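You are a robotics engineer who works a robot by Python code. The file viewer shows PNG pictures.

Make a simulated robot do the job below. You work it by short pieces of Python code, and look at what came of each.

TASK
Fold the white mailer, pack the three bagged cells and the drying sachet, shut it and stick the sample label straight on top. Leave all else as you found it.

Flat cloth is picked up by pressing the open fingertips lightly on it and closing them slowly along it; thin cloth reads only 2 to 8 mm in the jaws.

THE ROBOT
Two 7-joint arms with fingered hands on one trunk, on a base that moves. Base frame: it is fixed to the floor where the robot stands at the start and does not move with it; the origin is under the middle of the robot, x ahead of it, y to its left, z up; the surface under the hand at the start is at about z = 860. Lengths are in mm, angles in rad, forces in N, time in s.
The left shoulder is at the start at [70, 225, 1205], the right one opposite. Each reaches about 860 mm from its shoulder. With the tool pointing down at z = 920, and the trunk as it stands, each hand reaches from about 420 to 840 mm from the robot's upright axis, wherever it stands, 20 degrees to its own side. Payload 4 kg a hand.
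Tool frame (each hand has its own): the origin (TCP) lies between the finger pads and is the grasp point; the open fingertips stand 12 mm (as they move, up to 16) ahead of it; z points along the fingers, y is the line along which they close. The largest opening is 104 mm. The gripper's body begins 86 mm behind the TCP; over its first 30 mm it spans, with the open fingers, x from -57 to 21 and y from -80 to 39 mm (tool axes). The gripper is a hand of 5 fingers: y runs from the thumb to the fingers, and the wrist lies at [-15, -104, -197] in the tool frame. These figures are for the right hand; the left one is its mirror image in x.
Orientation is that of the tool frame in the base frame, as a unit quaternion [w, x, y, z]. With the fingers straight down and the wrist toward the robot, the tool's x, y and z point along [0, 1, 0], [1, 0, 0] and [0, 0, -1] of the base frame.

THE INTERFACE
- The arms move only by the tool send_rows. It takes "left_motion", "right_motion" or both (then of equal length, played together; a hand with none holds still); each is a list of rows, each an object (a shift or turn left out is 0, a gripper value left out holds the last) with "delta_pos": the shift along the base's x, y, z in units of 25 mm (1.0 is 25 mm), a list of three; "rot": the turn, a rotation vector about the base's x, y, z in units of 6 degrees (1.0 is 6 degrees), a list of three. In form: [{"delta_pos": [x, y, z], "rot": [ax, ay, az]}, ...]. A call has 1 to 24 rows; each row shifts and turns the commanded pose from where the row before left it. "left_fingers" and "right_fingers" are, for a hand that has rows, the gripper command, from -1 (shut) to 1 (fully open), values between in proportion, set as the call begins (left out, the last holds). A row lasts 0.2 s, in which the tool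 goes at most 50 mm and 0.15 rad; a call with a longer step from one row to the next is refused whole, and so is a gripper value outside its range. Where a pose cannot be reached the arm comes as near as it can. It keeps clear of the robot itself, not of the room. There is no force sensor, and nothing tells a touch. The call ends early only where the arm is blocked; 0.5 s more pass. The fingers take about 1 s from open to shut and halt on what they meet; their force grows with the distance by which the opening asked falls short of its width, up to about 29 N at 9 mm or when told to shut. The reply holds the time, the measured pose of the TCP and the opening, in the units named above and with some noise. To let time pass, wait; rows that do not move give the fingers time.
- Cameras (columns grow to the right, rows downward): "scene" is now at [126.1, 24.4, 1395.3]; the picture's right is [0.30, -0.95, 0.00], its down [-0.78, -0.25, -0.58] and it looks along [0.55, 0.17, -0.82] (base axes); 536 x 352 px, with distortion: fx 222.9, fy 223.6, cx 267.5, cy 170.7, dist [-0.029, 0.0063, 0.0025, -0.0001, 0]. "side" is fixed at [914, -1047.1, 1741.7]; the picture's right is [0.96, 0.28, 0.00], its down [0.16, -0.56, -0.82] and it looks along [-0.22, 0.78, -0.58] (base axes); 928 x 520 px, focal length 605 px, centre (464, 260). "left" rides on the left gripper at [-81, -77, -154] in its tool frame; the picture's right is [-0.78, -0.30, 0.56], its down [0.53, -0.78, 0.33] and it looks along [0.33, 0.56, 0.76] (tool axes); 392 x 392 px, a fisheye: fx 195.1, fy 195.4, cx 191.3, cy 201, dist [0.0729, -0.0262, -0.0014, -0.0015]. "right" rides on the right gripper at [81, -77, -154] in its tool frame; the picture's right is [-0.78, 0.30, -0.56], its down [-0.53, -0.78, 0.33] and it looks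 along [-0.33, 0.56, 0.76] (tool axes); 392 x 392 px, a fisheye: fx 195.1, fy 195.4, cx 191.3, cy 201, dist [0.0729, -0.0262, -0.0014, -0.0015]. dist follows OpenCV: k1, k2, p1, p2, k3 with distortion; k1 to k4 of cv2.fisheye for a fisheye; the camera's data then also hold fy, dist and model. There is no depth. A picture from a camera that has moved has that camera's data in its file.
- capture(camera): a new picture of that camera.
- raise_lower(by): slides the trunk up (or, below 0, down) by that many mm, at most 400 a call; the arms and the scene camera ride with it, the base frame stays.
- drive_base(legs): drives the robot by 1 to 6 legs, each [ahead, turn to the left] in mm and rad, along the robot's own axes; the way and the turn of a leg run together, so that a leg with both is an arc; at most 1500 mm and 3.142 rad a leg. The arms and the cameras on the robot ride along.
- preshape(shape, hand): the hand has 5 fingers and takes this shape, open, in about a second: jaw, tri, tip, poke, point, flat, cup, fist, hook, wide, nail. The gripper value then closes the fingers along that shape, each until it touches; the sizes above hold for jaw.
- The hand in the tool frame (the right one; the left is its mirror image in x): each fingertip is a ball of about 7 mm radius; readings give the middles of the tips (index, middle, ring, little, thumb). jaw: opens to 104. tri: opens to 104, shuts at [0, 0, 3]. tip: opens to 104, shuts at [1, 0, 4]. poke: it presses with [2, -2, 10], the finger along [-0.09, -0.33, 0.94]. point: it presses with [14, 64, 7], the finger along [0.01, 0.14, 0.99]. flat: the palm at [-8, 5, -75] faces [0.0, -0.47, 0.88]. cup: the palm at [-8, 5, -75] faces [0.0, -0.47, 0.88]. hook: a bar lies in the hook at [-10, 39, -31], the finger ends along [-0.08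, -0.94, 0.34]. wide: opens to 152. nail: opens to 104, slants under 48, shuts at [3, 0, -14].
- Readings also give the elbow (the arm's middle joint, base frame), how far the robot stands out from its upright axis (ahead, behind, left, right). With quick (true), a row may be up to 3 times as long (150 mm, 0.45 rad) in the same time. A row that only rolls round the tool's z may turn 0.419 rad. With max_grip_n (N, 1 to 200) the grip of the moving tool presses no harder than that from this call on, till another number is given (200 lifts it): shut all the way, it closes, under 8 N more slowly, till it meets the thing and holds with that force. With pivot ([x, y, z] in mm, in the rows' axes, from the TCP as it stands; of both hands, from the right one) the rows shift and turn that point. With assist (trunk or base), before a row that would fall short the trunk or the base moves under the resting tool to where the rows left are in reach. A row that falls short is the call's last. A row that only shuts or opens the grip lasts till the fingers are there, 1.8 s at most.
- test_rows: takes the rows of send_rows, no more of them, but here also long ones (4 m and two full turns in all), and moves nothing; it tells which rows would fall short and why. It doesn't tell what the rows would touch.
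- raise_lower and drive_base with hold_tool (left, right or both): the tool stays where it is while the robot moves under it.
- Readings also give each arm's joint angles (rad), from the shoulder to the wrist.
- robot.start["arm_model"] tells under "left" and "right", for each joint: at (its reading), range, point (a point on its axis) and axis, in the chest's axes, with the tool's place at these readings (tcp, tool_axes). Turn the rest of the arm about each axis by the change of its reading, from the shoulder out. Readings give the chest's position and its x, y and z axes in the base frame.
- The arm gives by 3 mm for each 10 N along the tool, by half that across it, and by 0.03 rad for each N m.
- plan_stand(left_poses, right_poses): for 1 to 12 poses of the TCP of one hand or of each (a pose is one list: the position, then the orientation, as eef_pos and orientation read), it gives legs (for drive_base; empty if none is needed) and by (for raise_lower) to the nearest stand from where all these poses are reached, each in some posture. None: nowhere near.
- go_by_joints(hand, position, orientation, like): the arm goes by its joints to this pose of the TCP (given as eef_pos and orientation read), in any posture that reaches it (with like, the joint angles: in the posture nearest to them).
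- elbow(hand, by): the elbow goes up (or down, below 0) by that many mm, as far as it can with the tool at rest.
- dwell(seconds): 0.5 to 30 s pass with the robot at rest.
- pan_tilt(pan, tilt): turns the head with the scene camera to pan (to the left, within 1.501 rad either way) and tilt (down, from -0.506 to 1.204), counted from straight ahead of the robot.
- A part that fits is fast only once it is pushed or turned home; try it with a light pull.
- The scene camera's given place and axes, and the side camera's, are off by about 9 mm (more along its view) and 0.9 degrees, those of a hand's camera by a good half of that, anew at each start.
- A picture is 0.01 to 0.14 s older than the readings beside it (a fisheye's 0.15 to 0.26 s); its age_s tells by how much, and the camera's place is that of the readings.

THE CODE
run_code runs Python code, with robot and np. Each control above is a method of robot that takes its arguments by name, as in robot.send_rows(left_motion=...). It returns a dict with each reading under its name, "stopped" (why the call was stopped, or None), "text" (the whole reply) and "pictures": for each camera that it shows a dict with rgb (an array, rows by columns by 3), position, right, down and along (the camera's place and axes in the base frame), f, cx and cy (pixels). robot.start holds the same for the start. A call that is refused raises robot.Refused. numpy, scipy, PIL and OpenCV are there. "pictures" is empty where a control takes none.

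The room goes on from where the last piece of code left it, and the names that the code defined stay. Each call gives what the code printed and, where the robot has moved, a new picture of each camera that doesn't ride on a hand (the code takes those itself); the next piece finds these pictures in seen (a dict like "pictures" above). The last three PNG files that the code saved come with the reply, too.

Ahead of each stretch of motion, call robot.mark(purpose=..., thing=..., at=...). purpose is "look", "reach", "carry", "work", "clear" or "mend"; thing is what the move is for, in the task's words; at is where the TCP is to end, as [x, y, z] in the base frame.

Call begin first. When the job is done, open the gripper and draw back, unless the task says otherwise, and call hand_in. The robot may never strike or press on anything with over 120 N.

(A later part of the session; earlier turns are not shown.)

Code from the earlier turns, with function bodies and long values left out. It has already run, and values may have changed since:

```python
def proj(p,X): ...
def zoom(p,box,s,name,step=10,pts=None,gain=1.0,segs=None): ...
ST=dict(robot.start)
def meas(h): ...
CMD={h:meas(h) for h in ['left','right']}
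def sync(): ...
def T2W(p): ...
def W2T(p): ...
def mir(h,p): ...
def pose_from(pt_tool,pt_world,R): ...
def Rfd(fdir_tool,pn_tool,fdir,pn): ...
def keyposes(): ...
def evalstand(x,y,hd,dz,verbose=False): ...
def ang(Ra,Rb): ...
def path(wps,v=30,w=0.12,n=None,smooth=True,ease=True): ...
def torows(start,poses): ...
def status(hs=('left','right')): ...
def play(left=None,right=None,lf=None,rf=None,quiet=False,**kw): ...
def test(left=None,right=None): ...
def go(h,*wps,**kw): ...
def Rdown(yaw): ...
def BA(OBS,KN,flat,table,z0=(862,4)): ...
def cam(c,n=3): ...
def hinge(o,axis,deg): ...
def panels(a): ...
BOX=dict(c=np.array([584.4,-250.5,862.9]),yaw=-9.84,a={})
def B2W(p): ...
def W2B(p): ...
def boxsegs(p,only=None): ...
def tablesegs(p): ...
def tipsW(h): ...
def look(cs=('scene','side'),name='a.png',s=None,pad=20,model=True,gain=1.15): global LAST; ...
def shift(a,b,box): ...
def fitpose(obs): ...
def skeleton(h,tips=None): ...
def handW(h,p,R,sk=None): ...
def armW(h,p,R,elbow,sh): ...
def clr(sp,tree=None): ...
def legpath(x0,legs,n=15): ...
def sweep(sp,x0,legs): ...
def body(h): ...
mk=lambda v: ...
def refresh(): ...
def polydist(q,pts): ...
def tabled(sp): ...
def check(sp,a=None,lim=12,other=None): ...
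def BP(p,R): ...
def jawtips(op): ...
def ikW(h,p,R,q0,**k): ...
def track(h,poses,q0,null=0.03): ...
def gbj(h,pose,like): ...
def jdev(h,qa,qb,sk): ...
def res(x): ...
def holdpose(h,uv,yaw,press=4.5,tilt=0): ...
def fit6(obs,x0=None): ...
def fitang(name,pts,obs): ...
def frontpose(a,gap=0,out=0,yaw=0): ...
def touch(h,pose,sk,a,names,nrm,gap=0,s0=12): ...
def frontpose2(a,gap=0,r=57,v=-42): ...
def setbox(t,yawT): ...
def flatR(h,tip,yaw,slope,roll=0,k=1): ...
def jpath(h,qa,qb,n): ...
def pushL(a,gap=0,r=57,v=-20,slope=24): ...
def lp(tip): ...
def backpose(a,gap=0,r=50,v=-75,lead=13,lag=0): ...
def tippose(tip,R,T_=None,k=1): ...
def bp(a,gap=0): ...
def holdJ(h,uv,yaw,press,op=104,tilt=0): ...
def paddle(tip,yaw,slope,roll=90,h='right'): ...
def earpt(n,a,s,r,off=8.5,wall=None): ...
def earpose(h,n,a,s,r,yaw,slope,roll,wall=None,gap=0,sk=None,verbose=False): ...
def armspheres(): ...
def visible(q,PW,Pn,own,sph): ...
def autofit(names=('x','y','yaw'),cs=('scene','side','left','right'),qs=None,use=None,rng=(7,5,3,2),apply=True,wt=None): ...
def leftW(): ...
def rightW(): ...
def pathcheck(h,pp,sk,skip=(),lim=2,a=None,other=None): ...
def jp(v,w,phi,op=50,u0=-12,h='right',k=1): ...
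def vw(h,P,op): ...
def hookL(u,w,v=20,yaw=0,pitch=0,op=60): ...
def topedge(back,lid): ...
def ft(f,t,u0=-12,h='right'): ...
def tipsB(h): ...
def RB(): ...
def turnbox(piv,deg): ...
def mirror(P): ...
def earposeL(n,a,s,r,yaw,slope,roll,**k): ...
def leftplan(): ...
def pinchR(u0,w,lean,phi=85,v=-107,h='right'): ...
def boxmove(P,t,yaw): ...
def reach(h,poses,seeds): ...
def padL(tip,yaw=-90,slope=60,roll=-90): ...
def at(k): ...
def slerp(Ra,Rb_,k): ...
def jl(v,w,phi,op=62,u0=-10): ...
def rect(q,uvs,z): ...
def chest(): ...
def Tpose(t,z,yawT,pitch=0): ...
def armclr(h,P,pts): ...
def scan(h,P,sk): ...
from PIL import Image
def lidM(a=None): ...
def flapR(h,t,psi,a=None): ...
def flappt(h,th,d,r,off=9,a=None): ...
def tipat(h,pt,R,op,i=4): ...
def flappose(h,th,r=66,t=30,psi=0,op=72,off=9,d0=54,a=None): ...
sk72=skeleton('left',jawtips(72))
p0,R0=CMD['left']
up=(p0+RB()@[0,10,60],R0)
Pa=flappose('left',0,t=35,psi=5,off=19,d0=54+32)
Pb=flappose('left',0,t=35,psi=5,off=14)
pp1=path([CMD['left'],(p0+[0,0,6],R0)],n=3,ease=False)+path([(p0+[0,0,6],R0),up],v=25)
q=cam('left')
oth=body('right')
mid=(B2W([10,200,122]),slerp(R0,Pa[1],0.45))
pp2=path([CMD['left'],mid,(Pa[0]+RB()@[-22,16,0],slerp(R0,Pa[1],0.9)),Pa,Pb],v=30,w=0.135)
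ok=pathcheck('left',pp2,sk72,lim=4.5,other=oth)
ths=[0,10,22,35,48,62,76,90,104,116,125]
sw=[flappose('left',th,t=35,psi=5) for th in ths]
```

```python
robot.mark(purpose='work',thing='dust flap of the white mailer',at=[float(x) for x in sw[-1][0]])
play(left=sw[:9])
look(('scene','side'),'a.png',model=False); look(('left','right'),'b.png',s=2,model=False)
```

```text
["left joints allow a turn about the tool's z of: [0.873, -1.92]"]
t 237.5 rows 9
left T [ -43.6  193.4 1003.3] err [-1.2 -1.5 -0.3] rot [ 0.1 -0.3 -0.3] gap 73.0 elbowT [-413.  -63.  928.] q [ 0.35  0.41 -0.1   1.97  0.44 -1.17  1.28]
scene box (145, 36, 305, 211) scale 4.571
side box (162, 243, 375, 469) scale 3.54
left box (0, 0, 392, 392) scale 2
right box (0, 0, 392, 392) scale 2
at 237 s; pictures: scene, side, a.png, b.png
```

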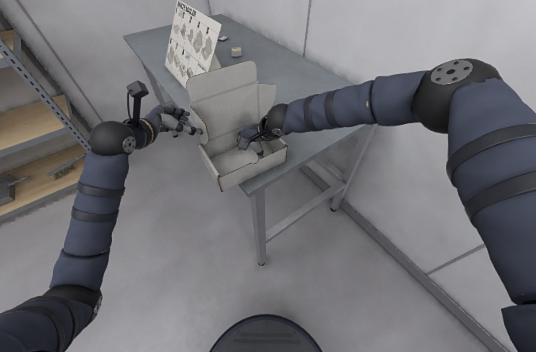

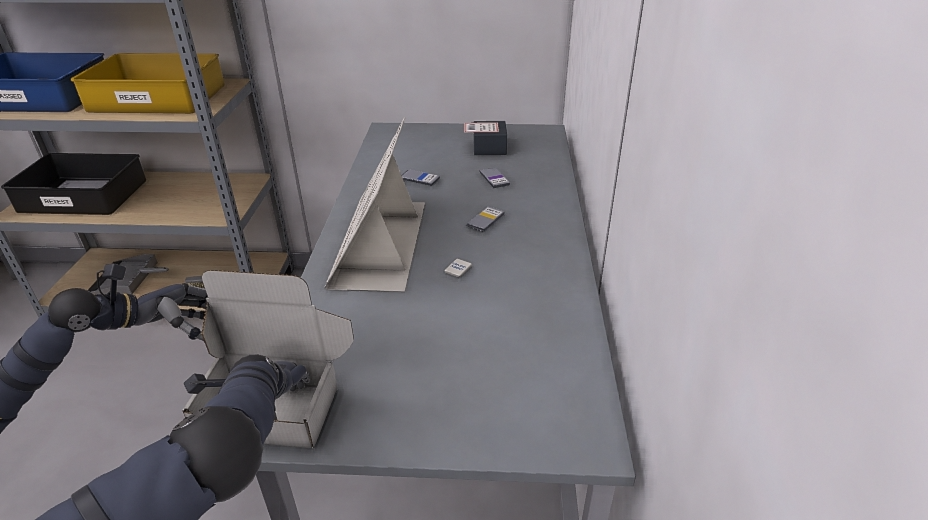

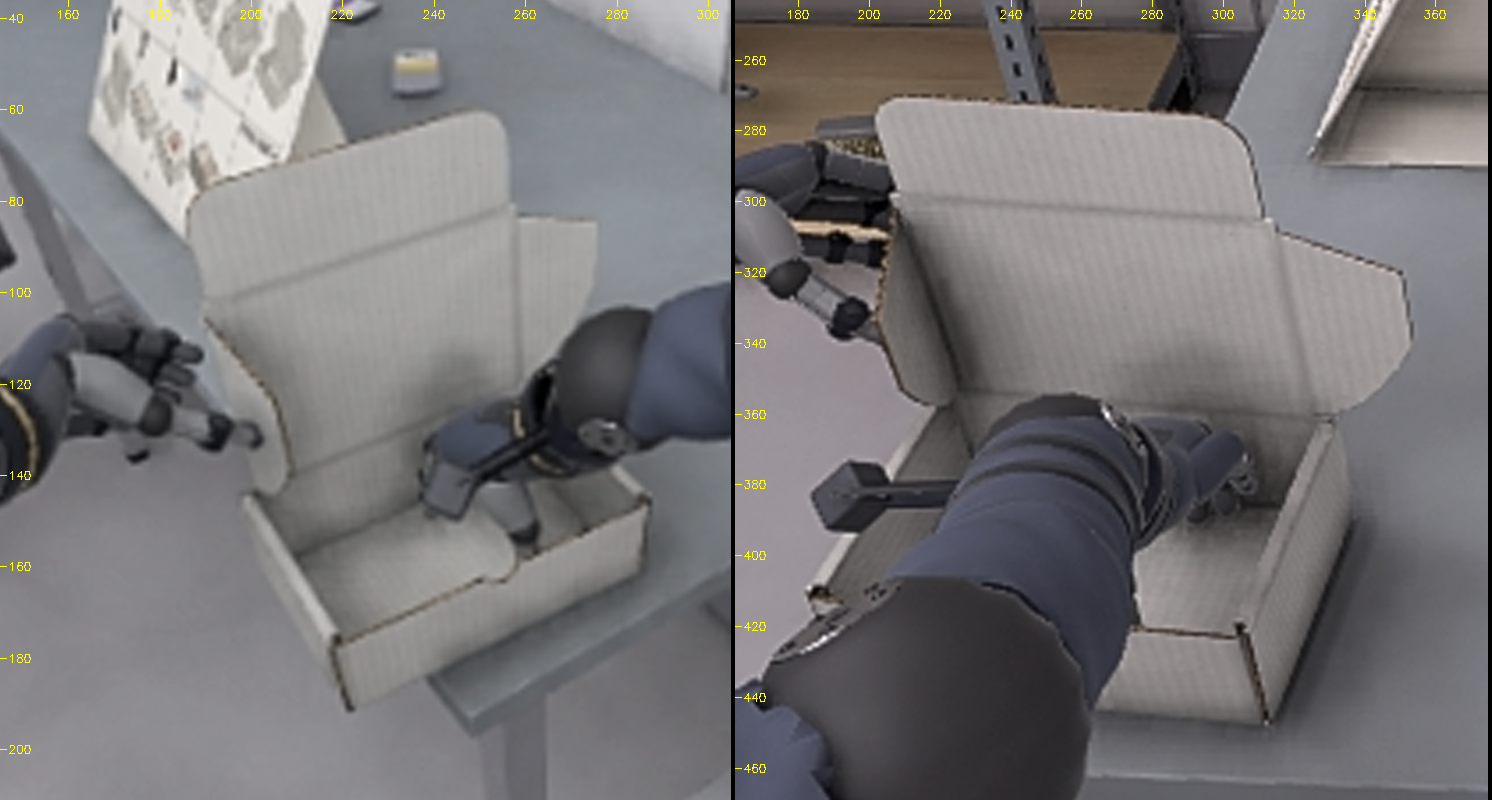

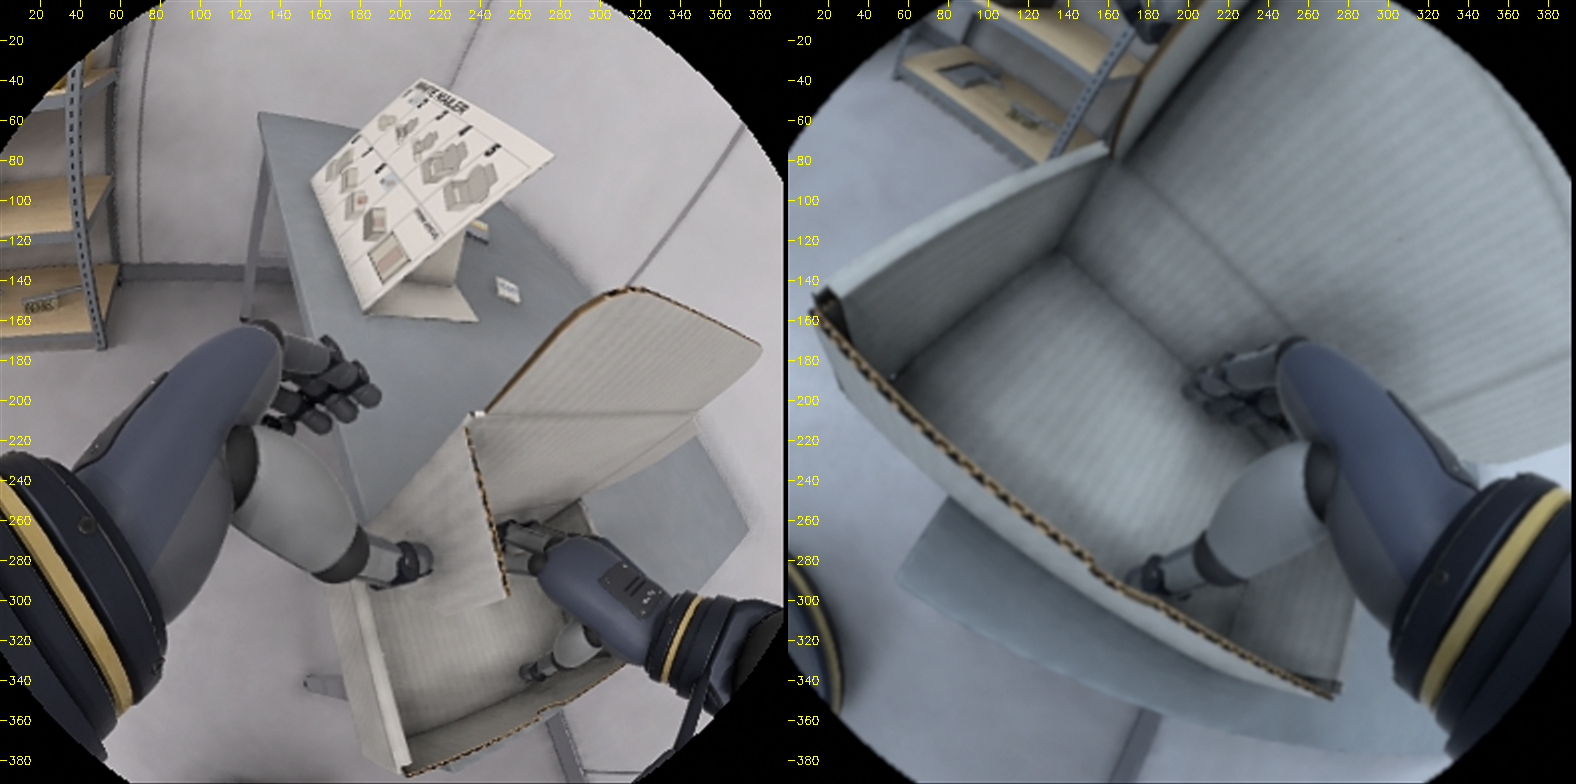

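```python
BOX['a'].update(dL=102,back=89,lid=4)
_=autofit(names=('back','lid','dL','tuck','dR'),rng=(9,7,5,3,2))
BOX['roll']=0;BOX['pitch']=0
print(BOX['a'])
look(('scene','side'),'a.png'); look(('left','right'),'b.png',s=2)
tb=tipsB('left'); print(tb)
M=np.linalg.inv(lidM()); p,R=meas('left'); th=W2B(p+R@np.array(ST['left_fingertips'][4])); print('thumb flat',(M@np.r_[th,1])[:3]-[142.5,98,0])
```

```text
n {'scene': 128, 'side': 111, 'left': 102, 'right': 75} med 0.28 T [ 55.5 103.1 861.5] yawT 85.8 {'back': (87.2, 0.8), 'lid': (5.0, 1.3), 'dL': (99.8, 0.4), 'tuck': (-3.1, 1.3), 'dR': (-1.0, 0.8)}
{'front': 87.0683213517059, 'back': 87.2232264308276, 'eFR': 90, 'eBR': 90, 'oR': 90, 'sR': 90, 'iR': 90, 'eFL': 90, 'eBL': 90, 'oL': 90, 'sL': 90, 'iL': 90, 'dL': 99.75019622544887, 'lid': 5.039269856965168, 'tuck': -3.054869990381329, 'dR': -0.9549577310828066}
scene box (163, 39, 305, 211) scale 4.651
side box (162, 250, 374, 469) scale 3.653
left box (0, 0, 392, 392) scale 2
right box (0, 0, 392, 392) scale 2
[[125.9 101.9 143.2]
 [125.  111.3 129.7]
 [126.1 124.4 118. ]
 [124.7 143.1 113.3]
 [ 34.8  99.6 143.2]]
thumb flat [73.302  1.634 36.831]
at 237 s; pictures: a.png, b.png
```

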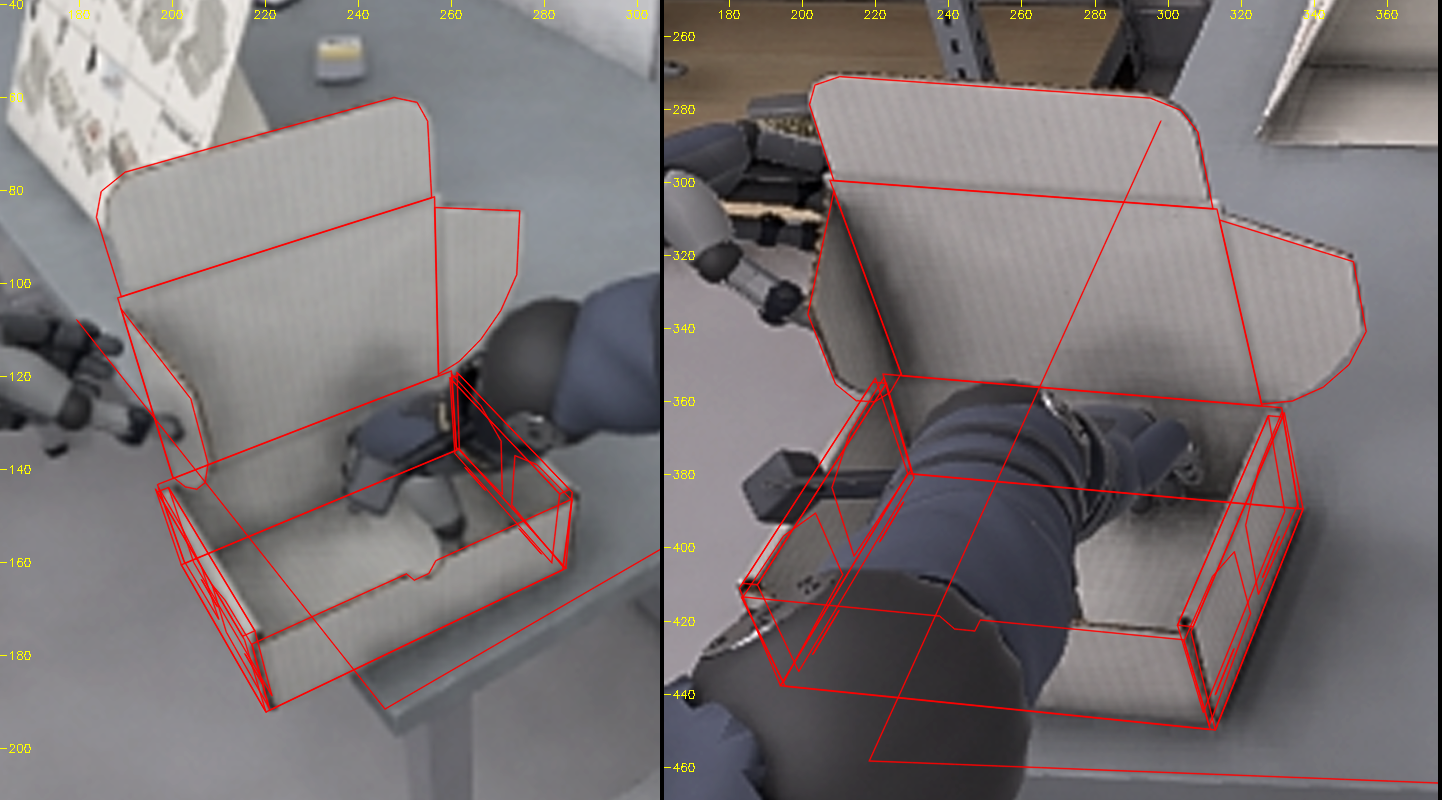

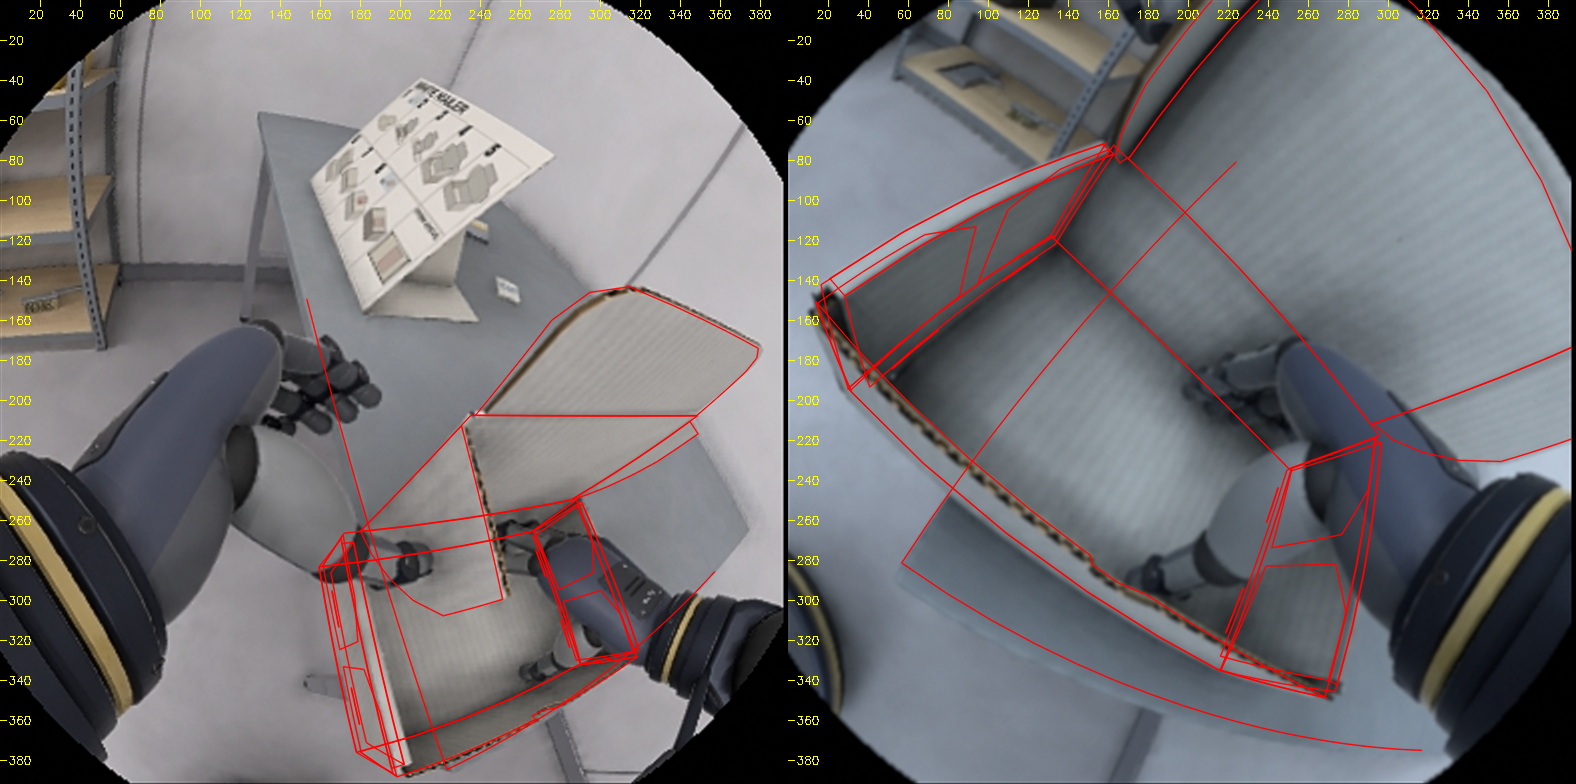

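```python
Rl=CMD['left'][1]; aL={'lid':3,'back':86.5}
def fl(th,d,op,off=8.5): return tipat('left',flappt('left',th,d,73,off,aL),Rl,op)
s1=[fl(113,35,72),fl(126,33.5,72),fl(138,32,72)]
Pend=fl(172,29,7)
for P in s1+[Pend]: print(W2B(P[0]).round(1))
print(check(handW('left',*Pend,skeleton('left',jawtips(7))),{**aL,'dL':172},lim=6,other=body('right')))
play(left=s1,quiet=True)
s2=path([s1[-1],Pend],n=2,ease=False)+[Pend]*2
play(left=s2,lf=-1)
look(('scene','side'),'a.png',model=False); look(('left','right'),'b.png',s=2,model=False)
```

```text
[ 83.8  99.6 146.3]
[ 87.2  92.6 146.3]
[ 91.6  87.3 146.3]
[ 74.8  74.4 146.3]
['lid:ring 0.1', 'dL:thumb -0.5']
["left joints allow a turn about the tool's z of: [0.873, -1.92]"]
["left joints allow a turn about the tool's z of: [0.873, -1.92]"]
t 240.7 rows 4
left T [ -13.1  183.3 1008.1] err [0.1 0.2 0.3] rot [ 0.2 -0.3 -0.1] gap 36.6 elbowT [-391.  -55.  929.] q [ 0.4   0.35 -0.17  1.95  0.36 -1.19  1.33]
scene box (163, 39, 305, 211) scale 4.651
side box (162, 250, 374, 469) scale 3.653
left box (0, 0, 392, 392) scale 2
right box (0, 0, 392, 392) scale 2
at 241 s; pictures: scene, side, a.png, b.png
```

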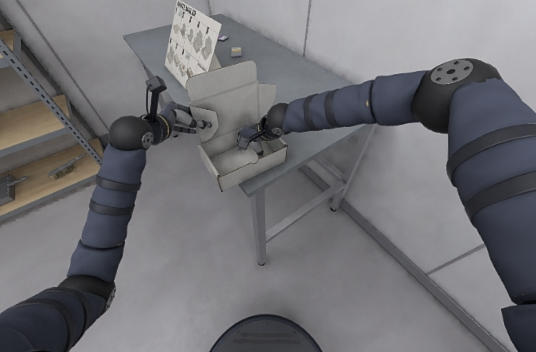

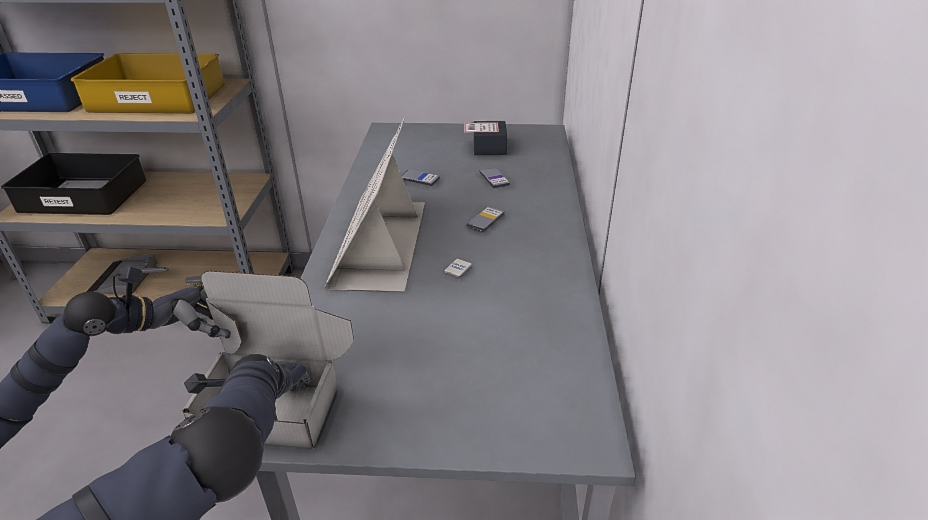

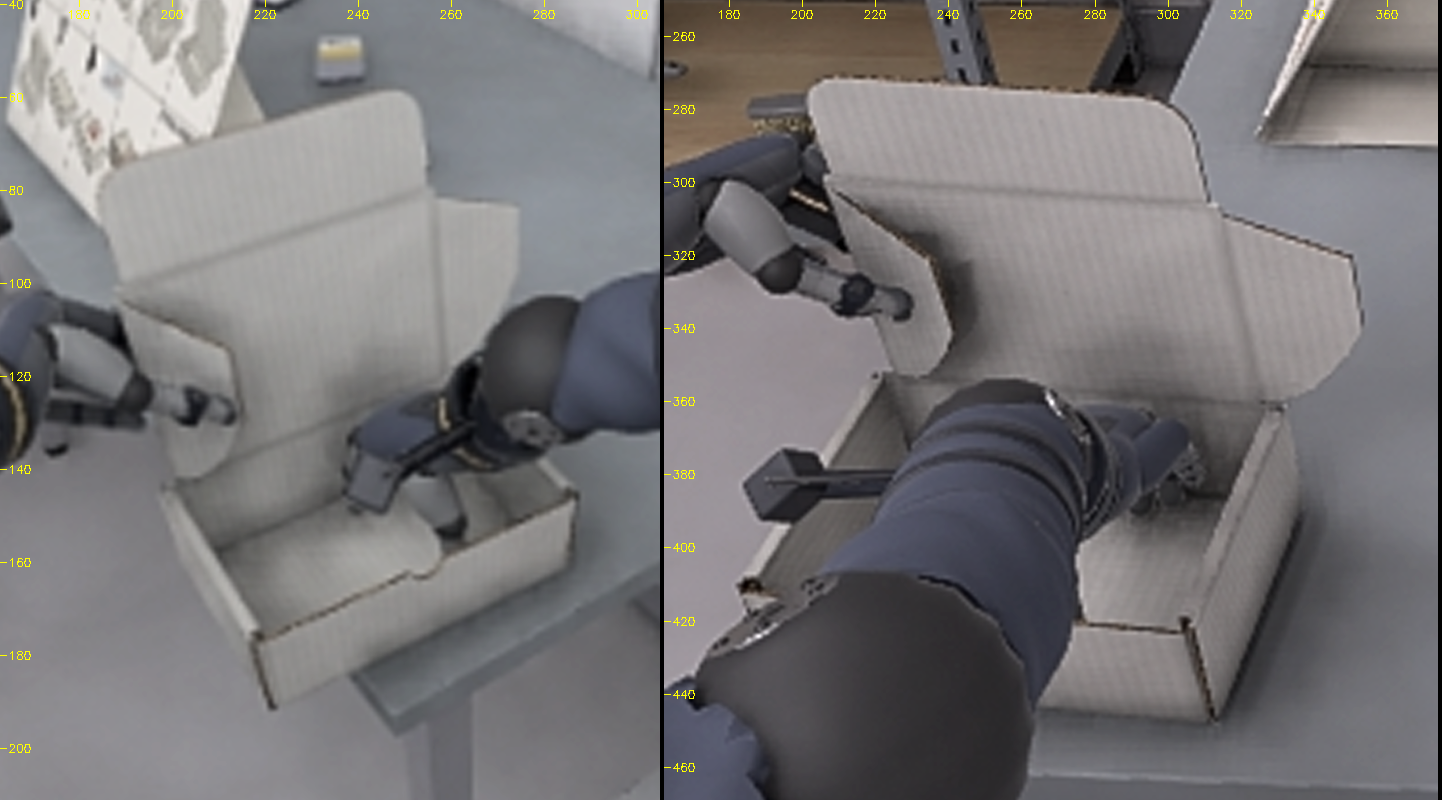

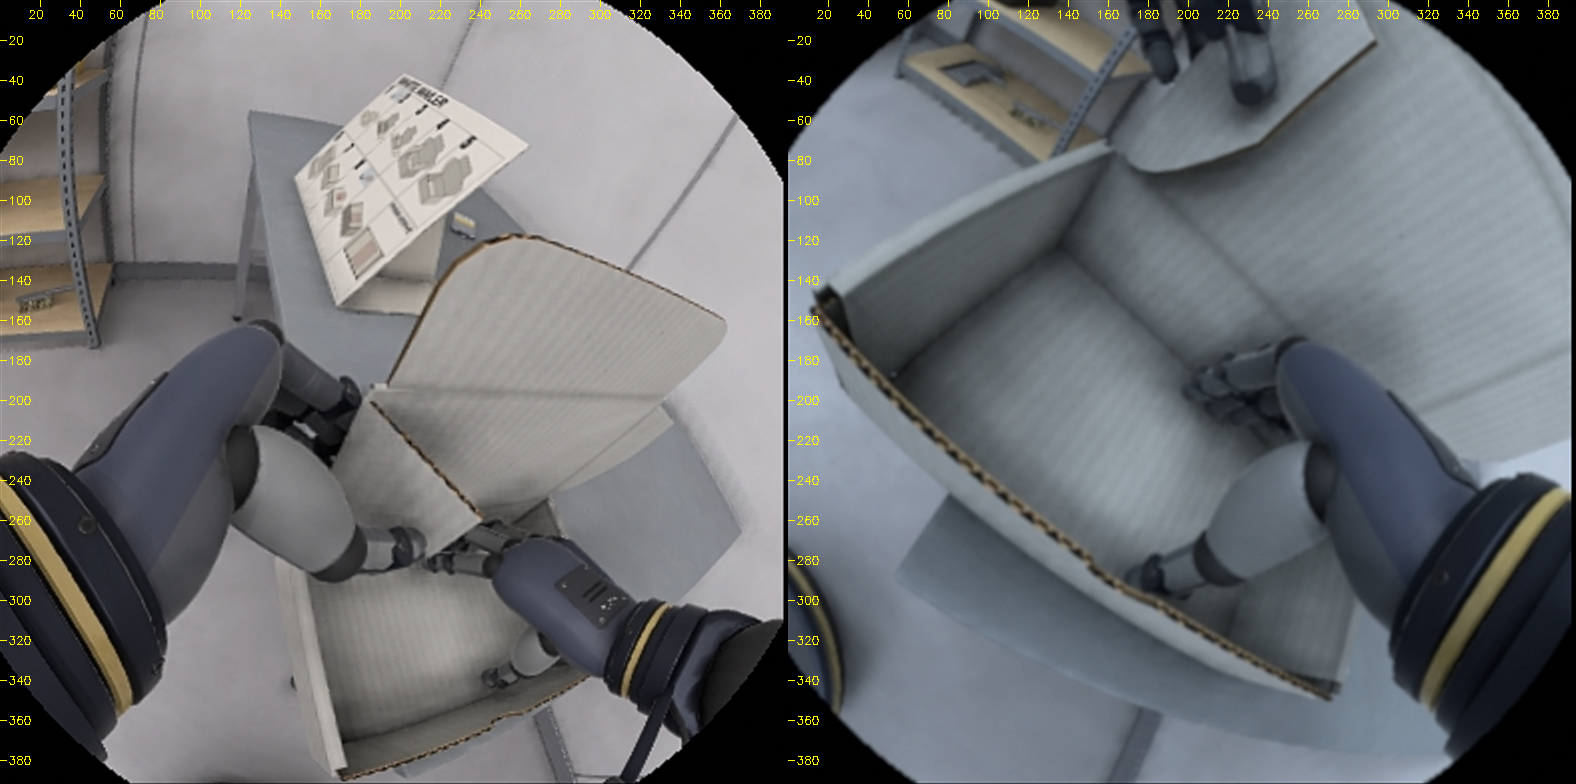

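```python
BOX['a'].update(dL=135)
_=autofit(names=('back','lid','dL','tuck'),rng=(12,9,7,5,3,2))
print(np.array(ST['left_fingertips']))
M=np.linalg.inv(lidM()); p,R=meas('left')
for t in ST['left_fingertips']: print(((M@np.r_[W2B(p+R@np.array(t)),1])[:3]-[142.5,98,0]).round(1))
look(('scene','side'),'a.png'); look(('left','right'),'b.png',s=2)
```

```text
n {'scene': 127, 'side': 102, 'left': 99, 'right': 66} med 0.32 T [ 55.5 103.1 861.5] yawT 85.8 {'back': (85.8, 0.6), 'lid': (6.2, 1.0), 'dL': (141.8, 0.8), 'tuck': (-1.4, 1.2)}
[[ -6.7  12.1   3.7]
 [ 10.6  12.9   3.9]
 [ 27.   11.1   1.3]
 [ 43.4  16.1 -11.6]
 [  1.3 -43.9   2.5]]
[ 77.9 -29.7 -14.2]
[ 63.6 -19.9 -13.4]
[ 51.8  -8.6 -10.1]
[ 45.5  11.7 -13.3]
[ 75.6 -28.   42.3]
scene box (162, 39, 305, 212) scale 4.624
side box (162, 250, 374, 469) scale 3.653
left box (0, 0, 392, 392) scale 2
right box (0, 0, 392, 392) scale 2
at 241 s; pictures: a.png, b.png
```

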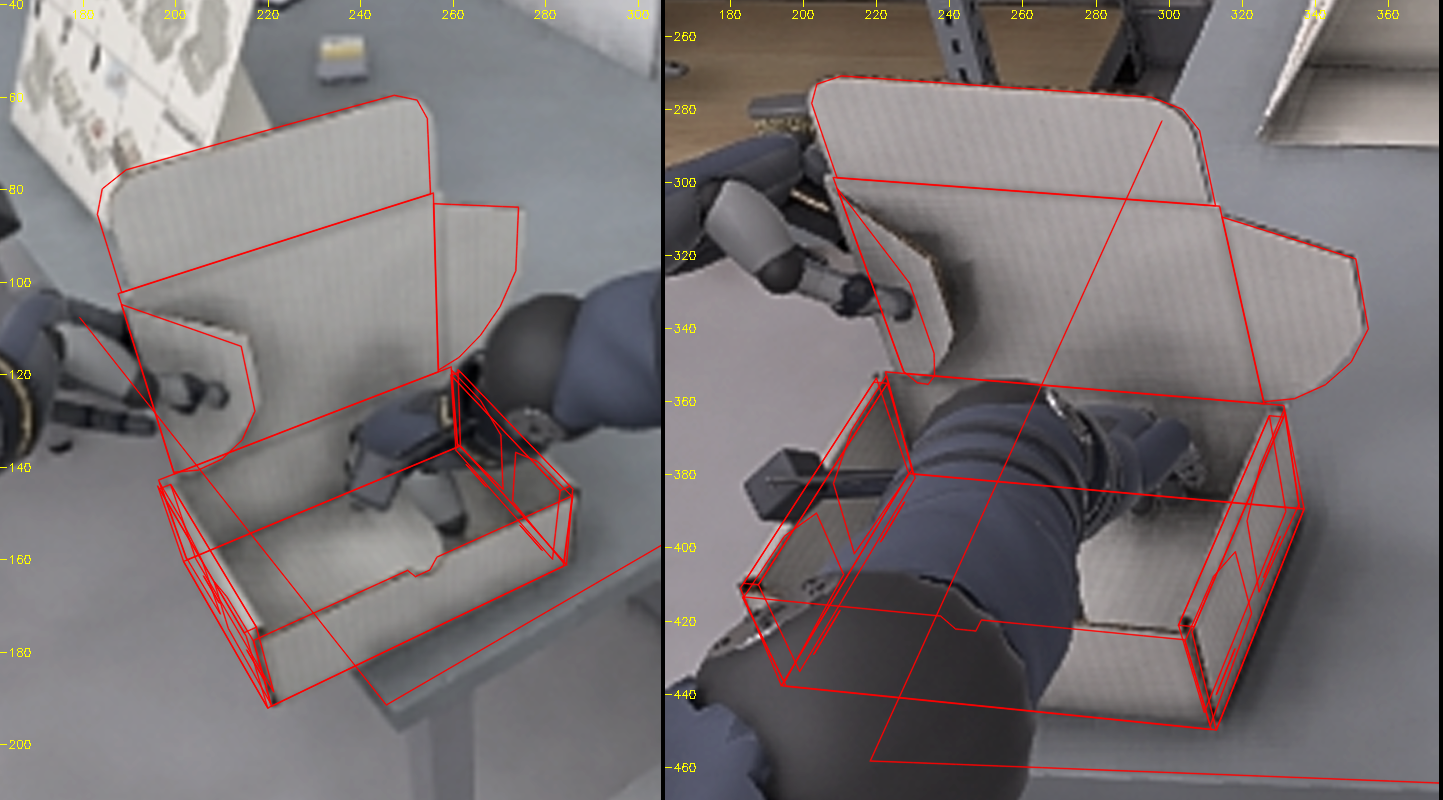

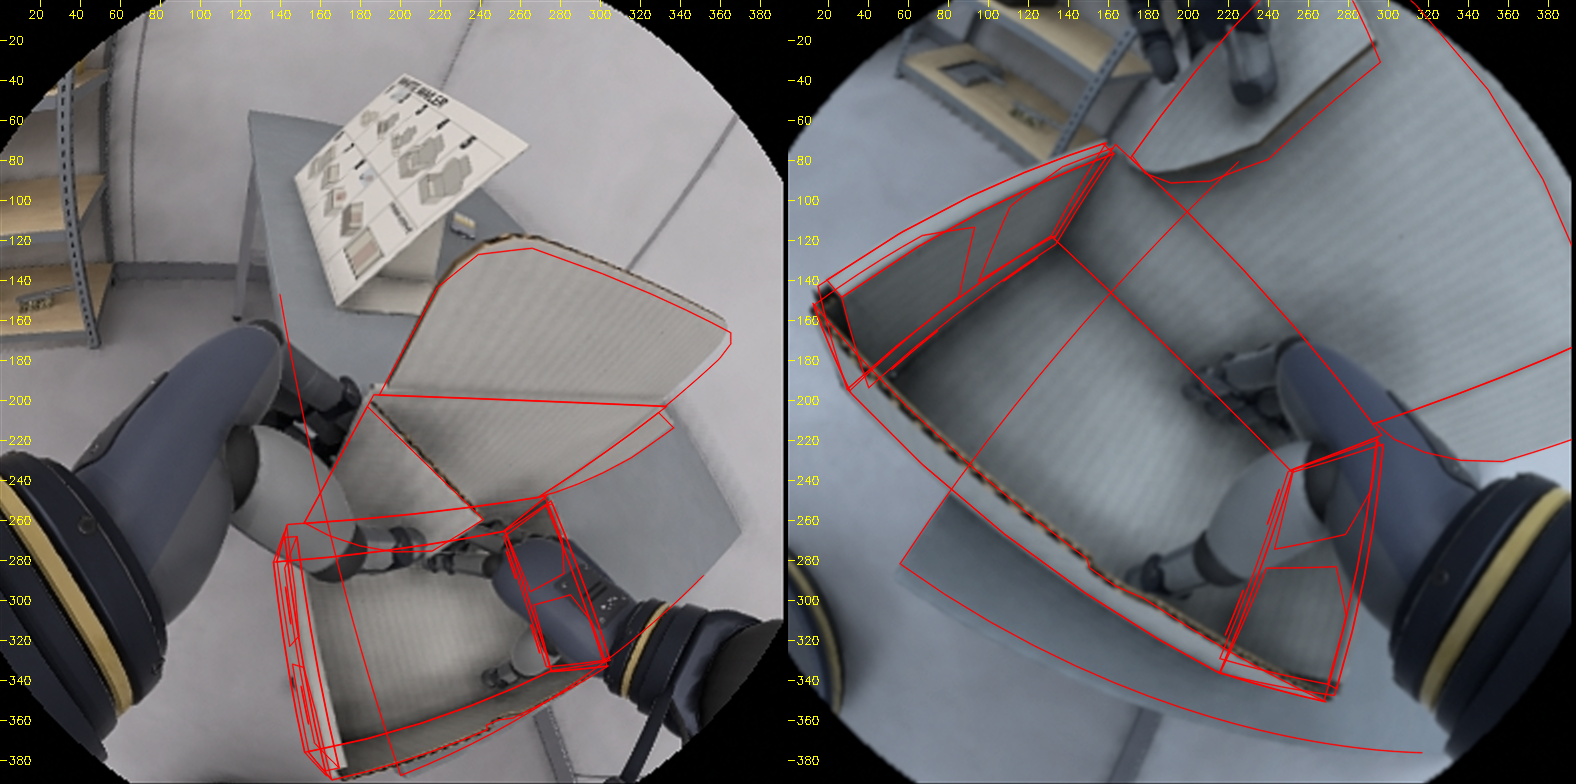

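```python
qs={c:cam(c) for c in ('scene','side','left','right')}
p,R=meas('left'); tp=np.array([p+R@np.array(t) for t in ST['left_fingertips']])
def flapseg(q,th,n='dL'):
    P_=panels({**BOX['a'],n:th})[n]; P_=np.vstack([P_,P_[:1]]); return proj(q,np.array([B2W(x) for x in P_]))
ims=[]
for c,box in (('scene',(170,90,240,160)),('side',(190,290,260,360)),('left',(150,190,270,310)),('right',(150,0,300,150))):
    q=qs[c]; ims.append(zoom(q,box,600/(box[2]-box[0]),None,step=20,pts=proj(q,tp),segs=[flapseg(q,150)],gain=1.3))
Image.fromarray(np.vstack([np.hstack([i[:598,:598] for i in ims[:2]]),np.hstack([i[:598,:598] for i in ims[2:]])])).save('a.png')
```

```text
at 241 s; pictures: a.png
```

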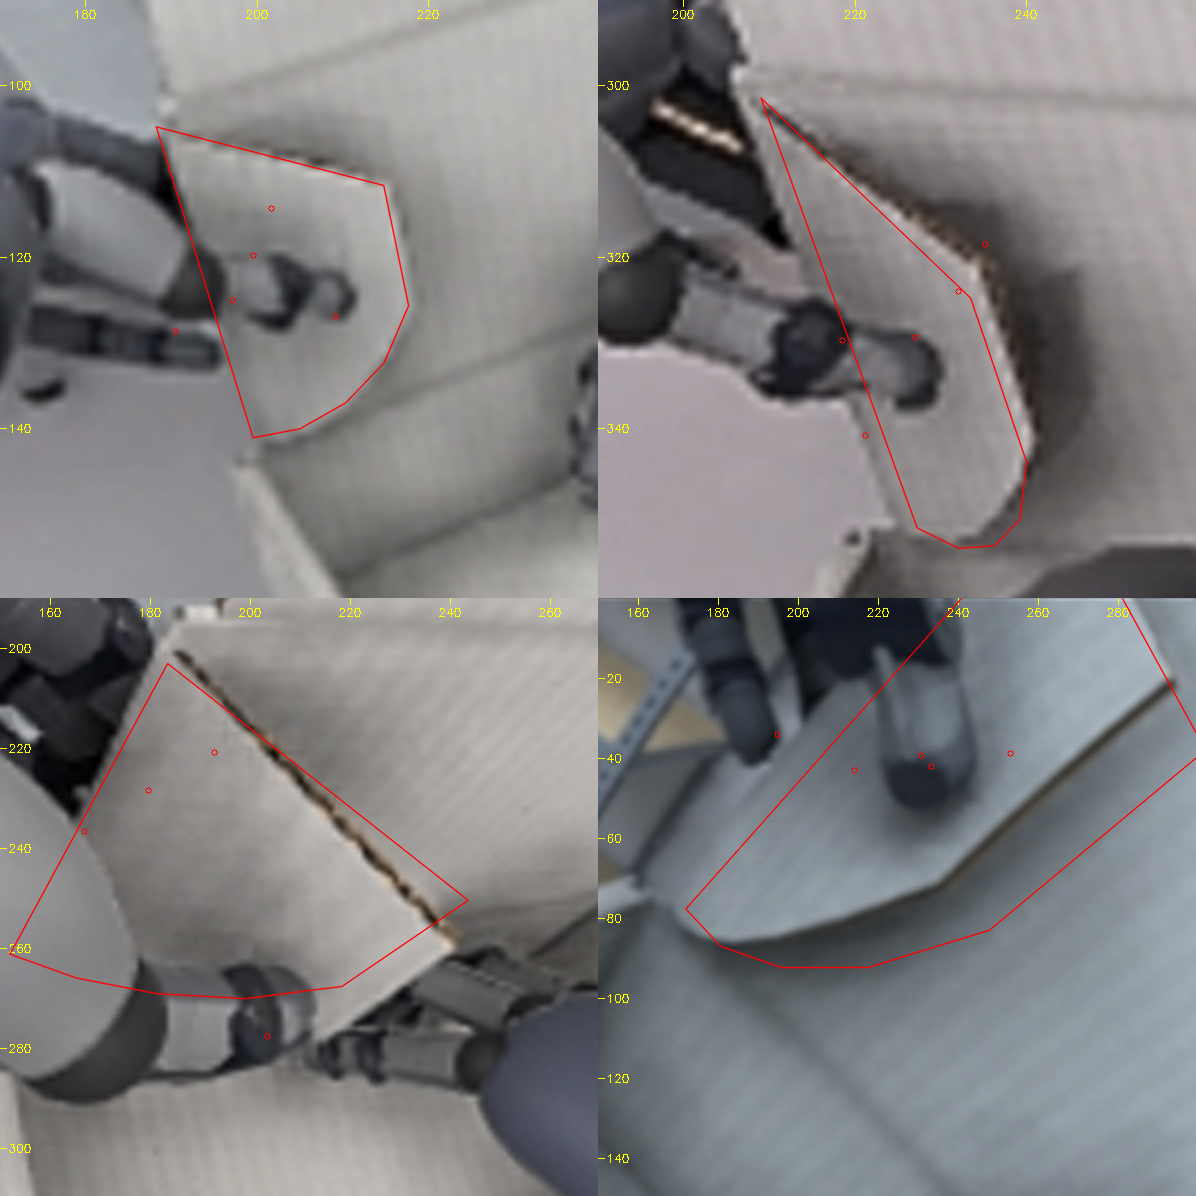

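```python
p0,R0=CMD['left']
pp=path([CMD['left'],(p0+RB()@[10,-3,0],R0)],n=4,ease=False)
play(left=pp,lf=-1,max_grip_n=200)
print(np.array(ST['left_fingertips']))
look(('left','right'),'b.png',s=2,model=False)
```

```text
["left joints allow a turn about the tool's z of: [0.873, -1.92]"]
t 242.7 rows 4
left T [  -9.7  194.6 1007.9] err [-0.2  1.7  0.1] rot [ 0.  -0.3 -0.3] gap 0.2 elbowT [-385.  -52.  933.] q [ 0.43  0.35 -0.17  1.91  0.37 -1.17  1.31]
[[ -5.7  -3.9   1.9]
 [ 11.4  -2.7   3. ]
 [ 27.5   1.7  -2.6]
 [ 42.    2.5 -11.7]
 [  0.  -19.5   1.8]]
left box (0, 0, 392, 392) scale 2
right box (0, 0, 392, 392) scale 2
at 243 s; pictures: scene, side, b.png
```

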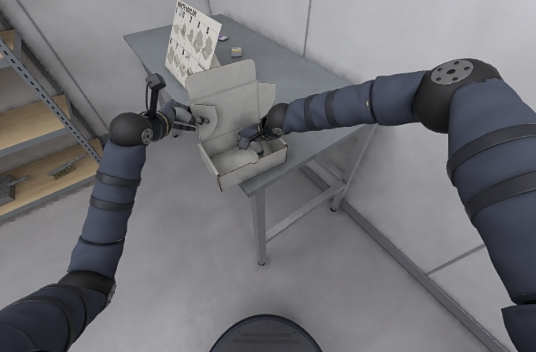

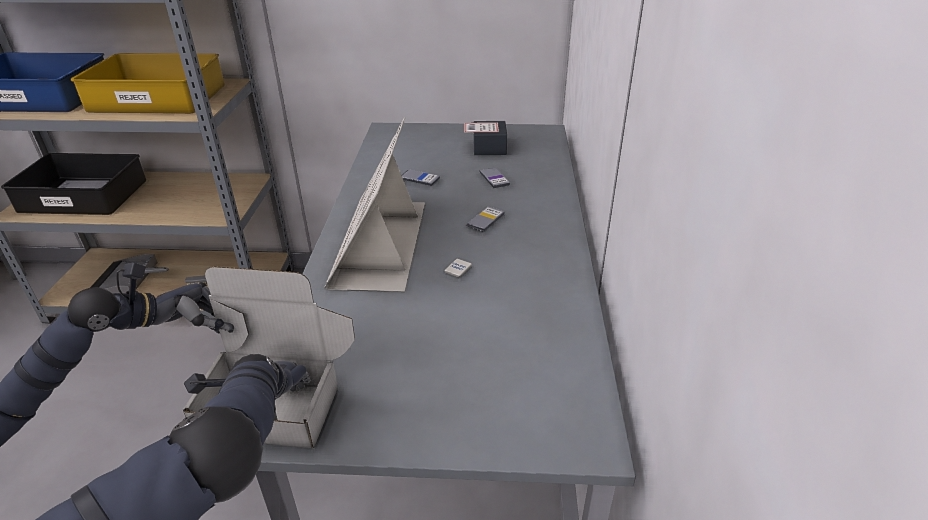

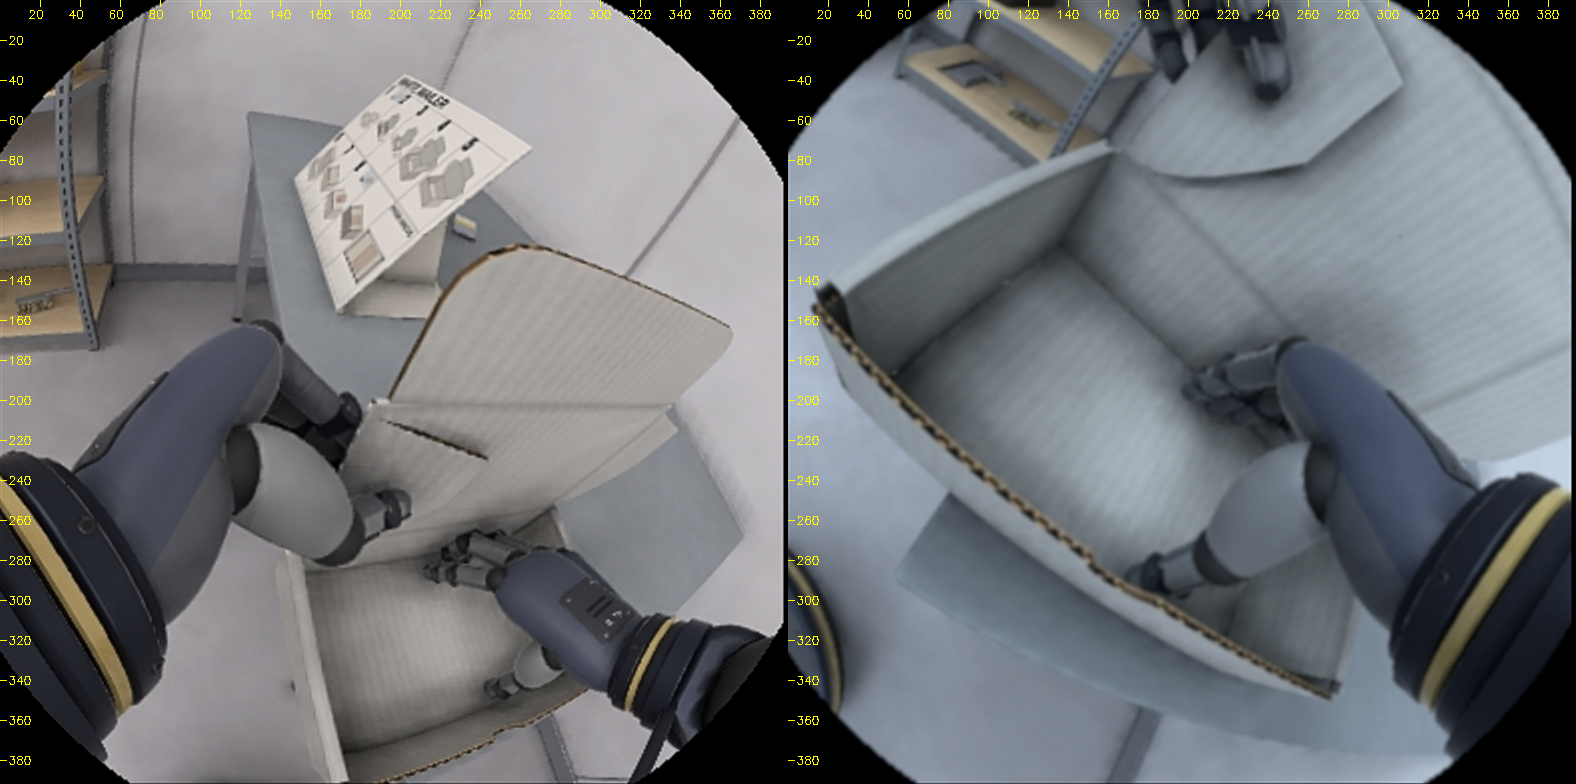

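```python
p0,R0=CMD['left']
out=(p0+RB()@[-14,62,8],R0)
robot.mark(purpose='clear',thing='dust flap of the white mailer',at=[float(x) for x in out[0]])
pp=path([CMD['left'],(p0+RB()@[-6,6,0],R0),(p0+RB()@[-10,22,2],R0),out],n=6)
play(left=pp,lf=2*64/104-1)
BOX['a'].update(dL=97,lid=2)
_=autofit(names=('back','lid','dL','tuck'),rng=(12,9,7,5,3,2))
look(('scene','side'),'a.png'); look(('left','right'),'b.png',s=2)
```

```text
["left joints allow a turn about the tool's z of: [0.873, -1.92]"]
t 244.3 rows 6
left T [ -72.6  184.5 1014.2] err [-0.2  1.  -1.6] rot [ 0.2 -0.3 -0.1] gap 64.5 elbowT [-434.  -67.  930.] q [ 0.3   0.46 -0.04  2.06  0.5  -1.2   1.3 ]
n {'scene': 132, 'side': 112, 'left': 109, 'right': 72} med 0.22 T [ 55.5 103.1 861.5] yawT 85.8 {'back': (83.6, 0.7), 'lid': (8.1, 1.2), 'dL': (89.5, 0.4), 'tuck': (-5.7, 1.4)}
scene box (162, 38, 305, 211) scale 4.624
side box (162, 247, 374, 469) scale 3.604
left box (0, 0, 392, 392) scale 2
right box (0, 0, 392, 392) scale 2
at 244 s; pictures: scene, side, a.png, b.png
```

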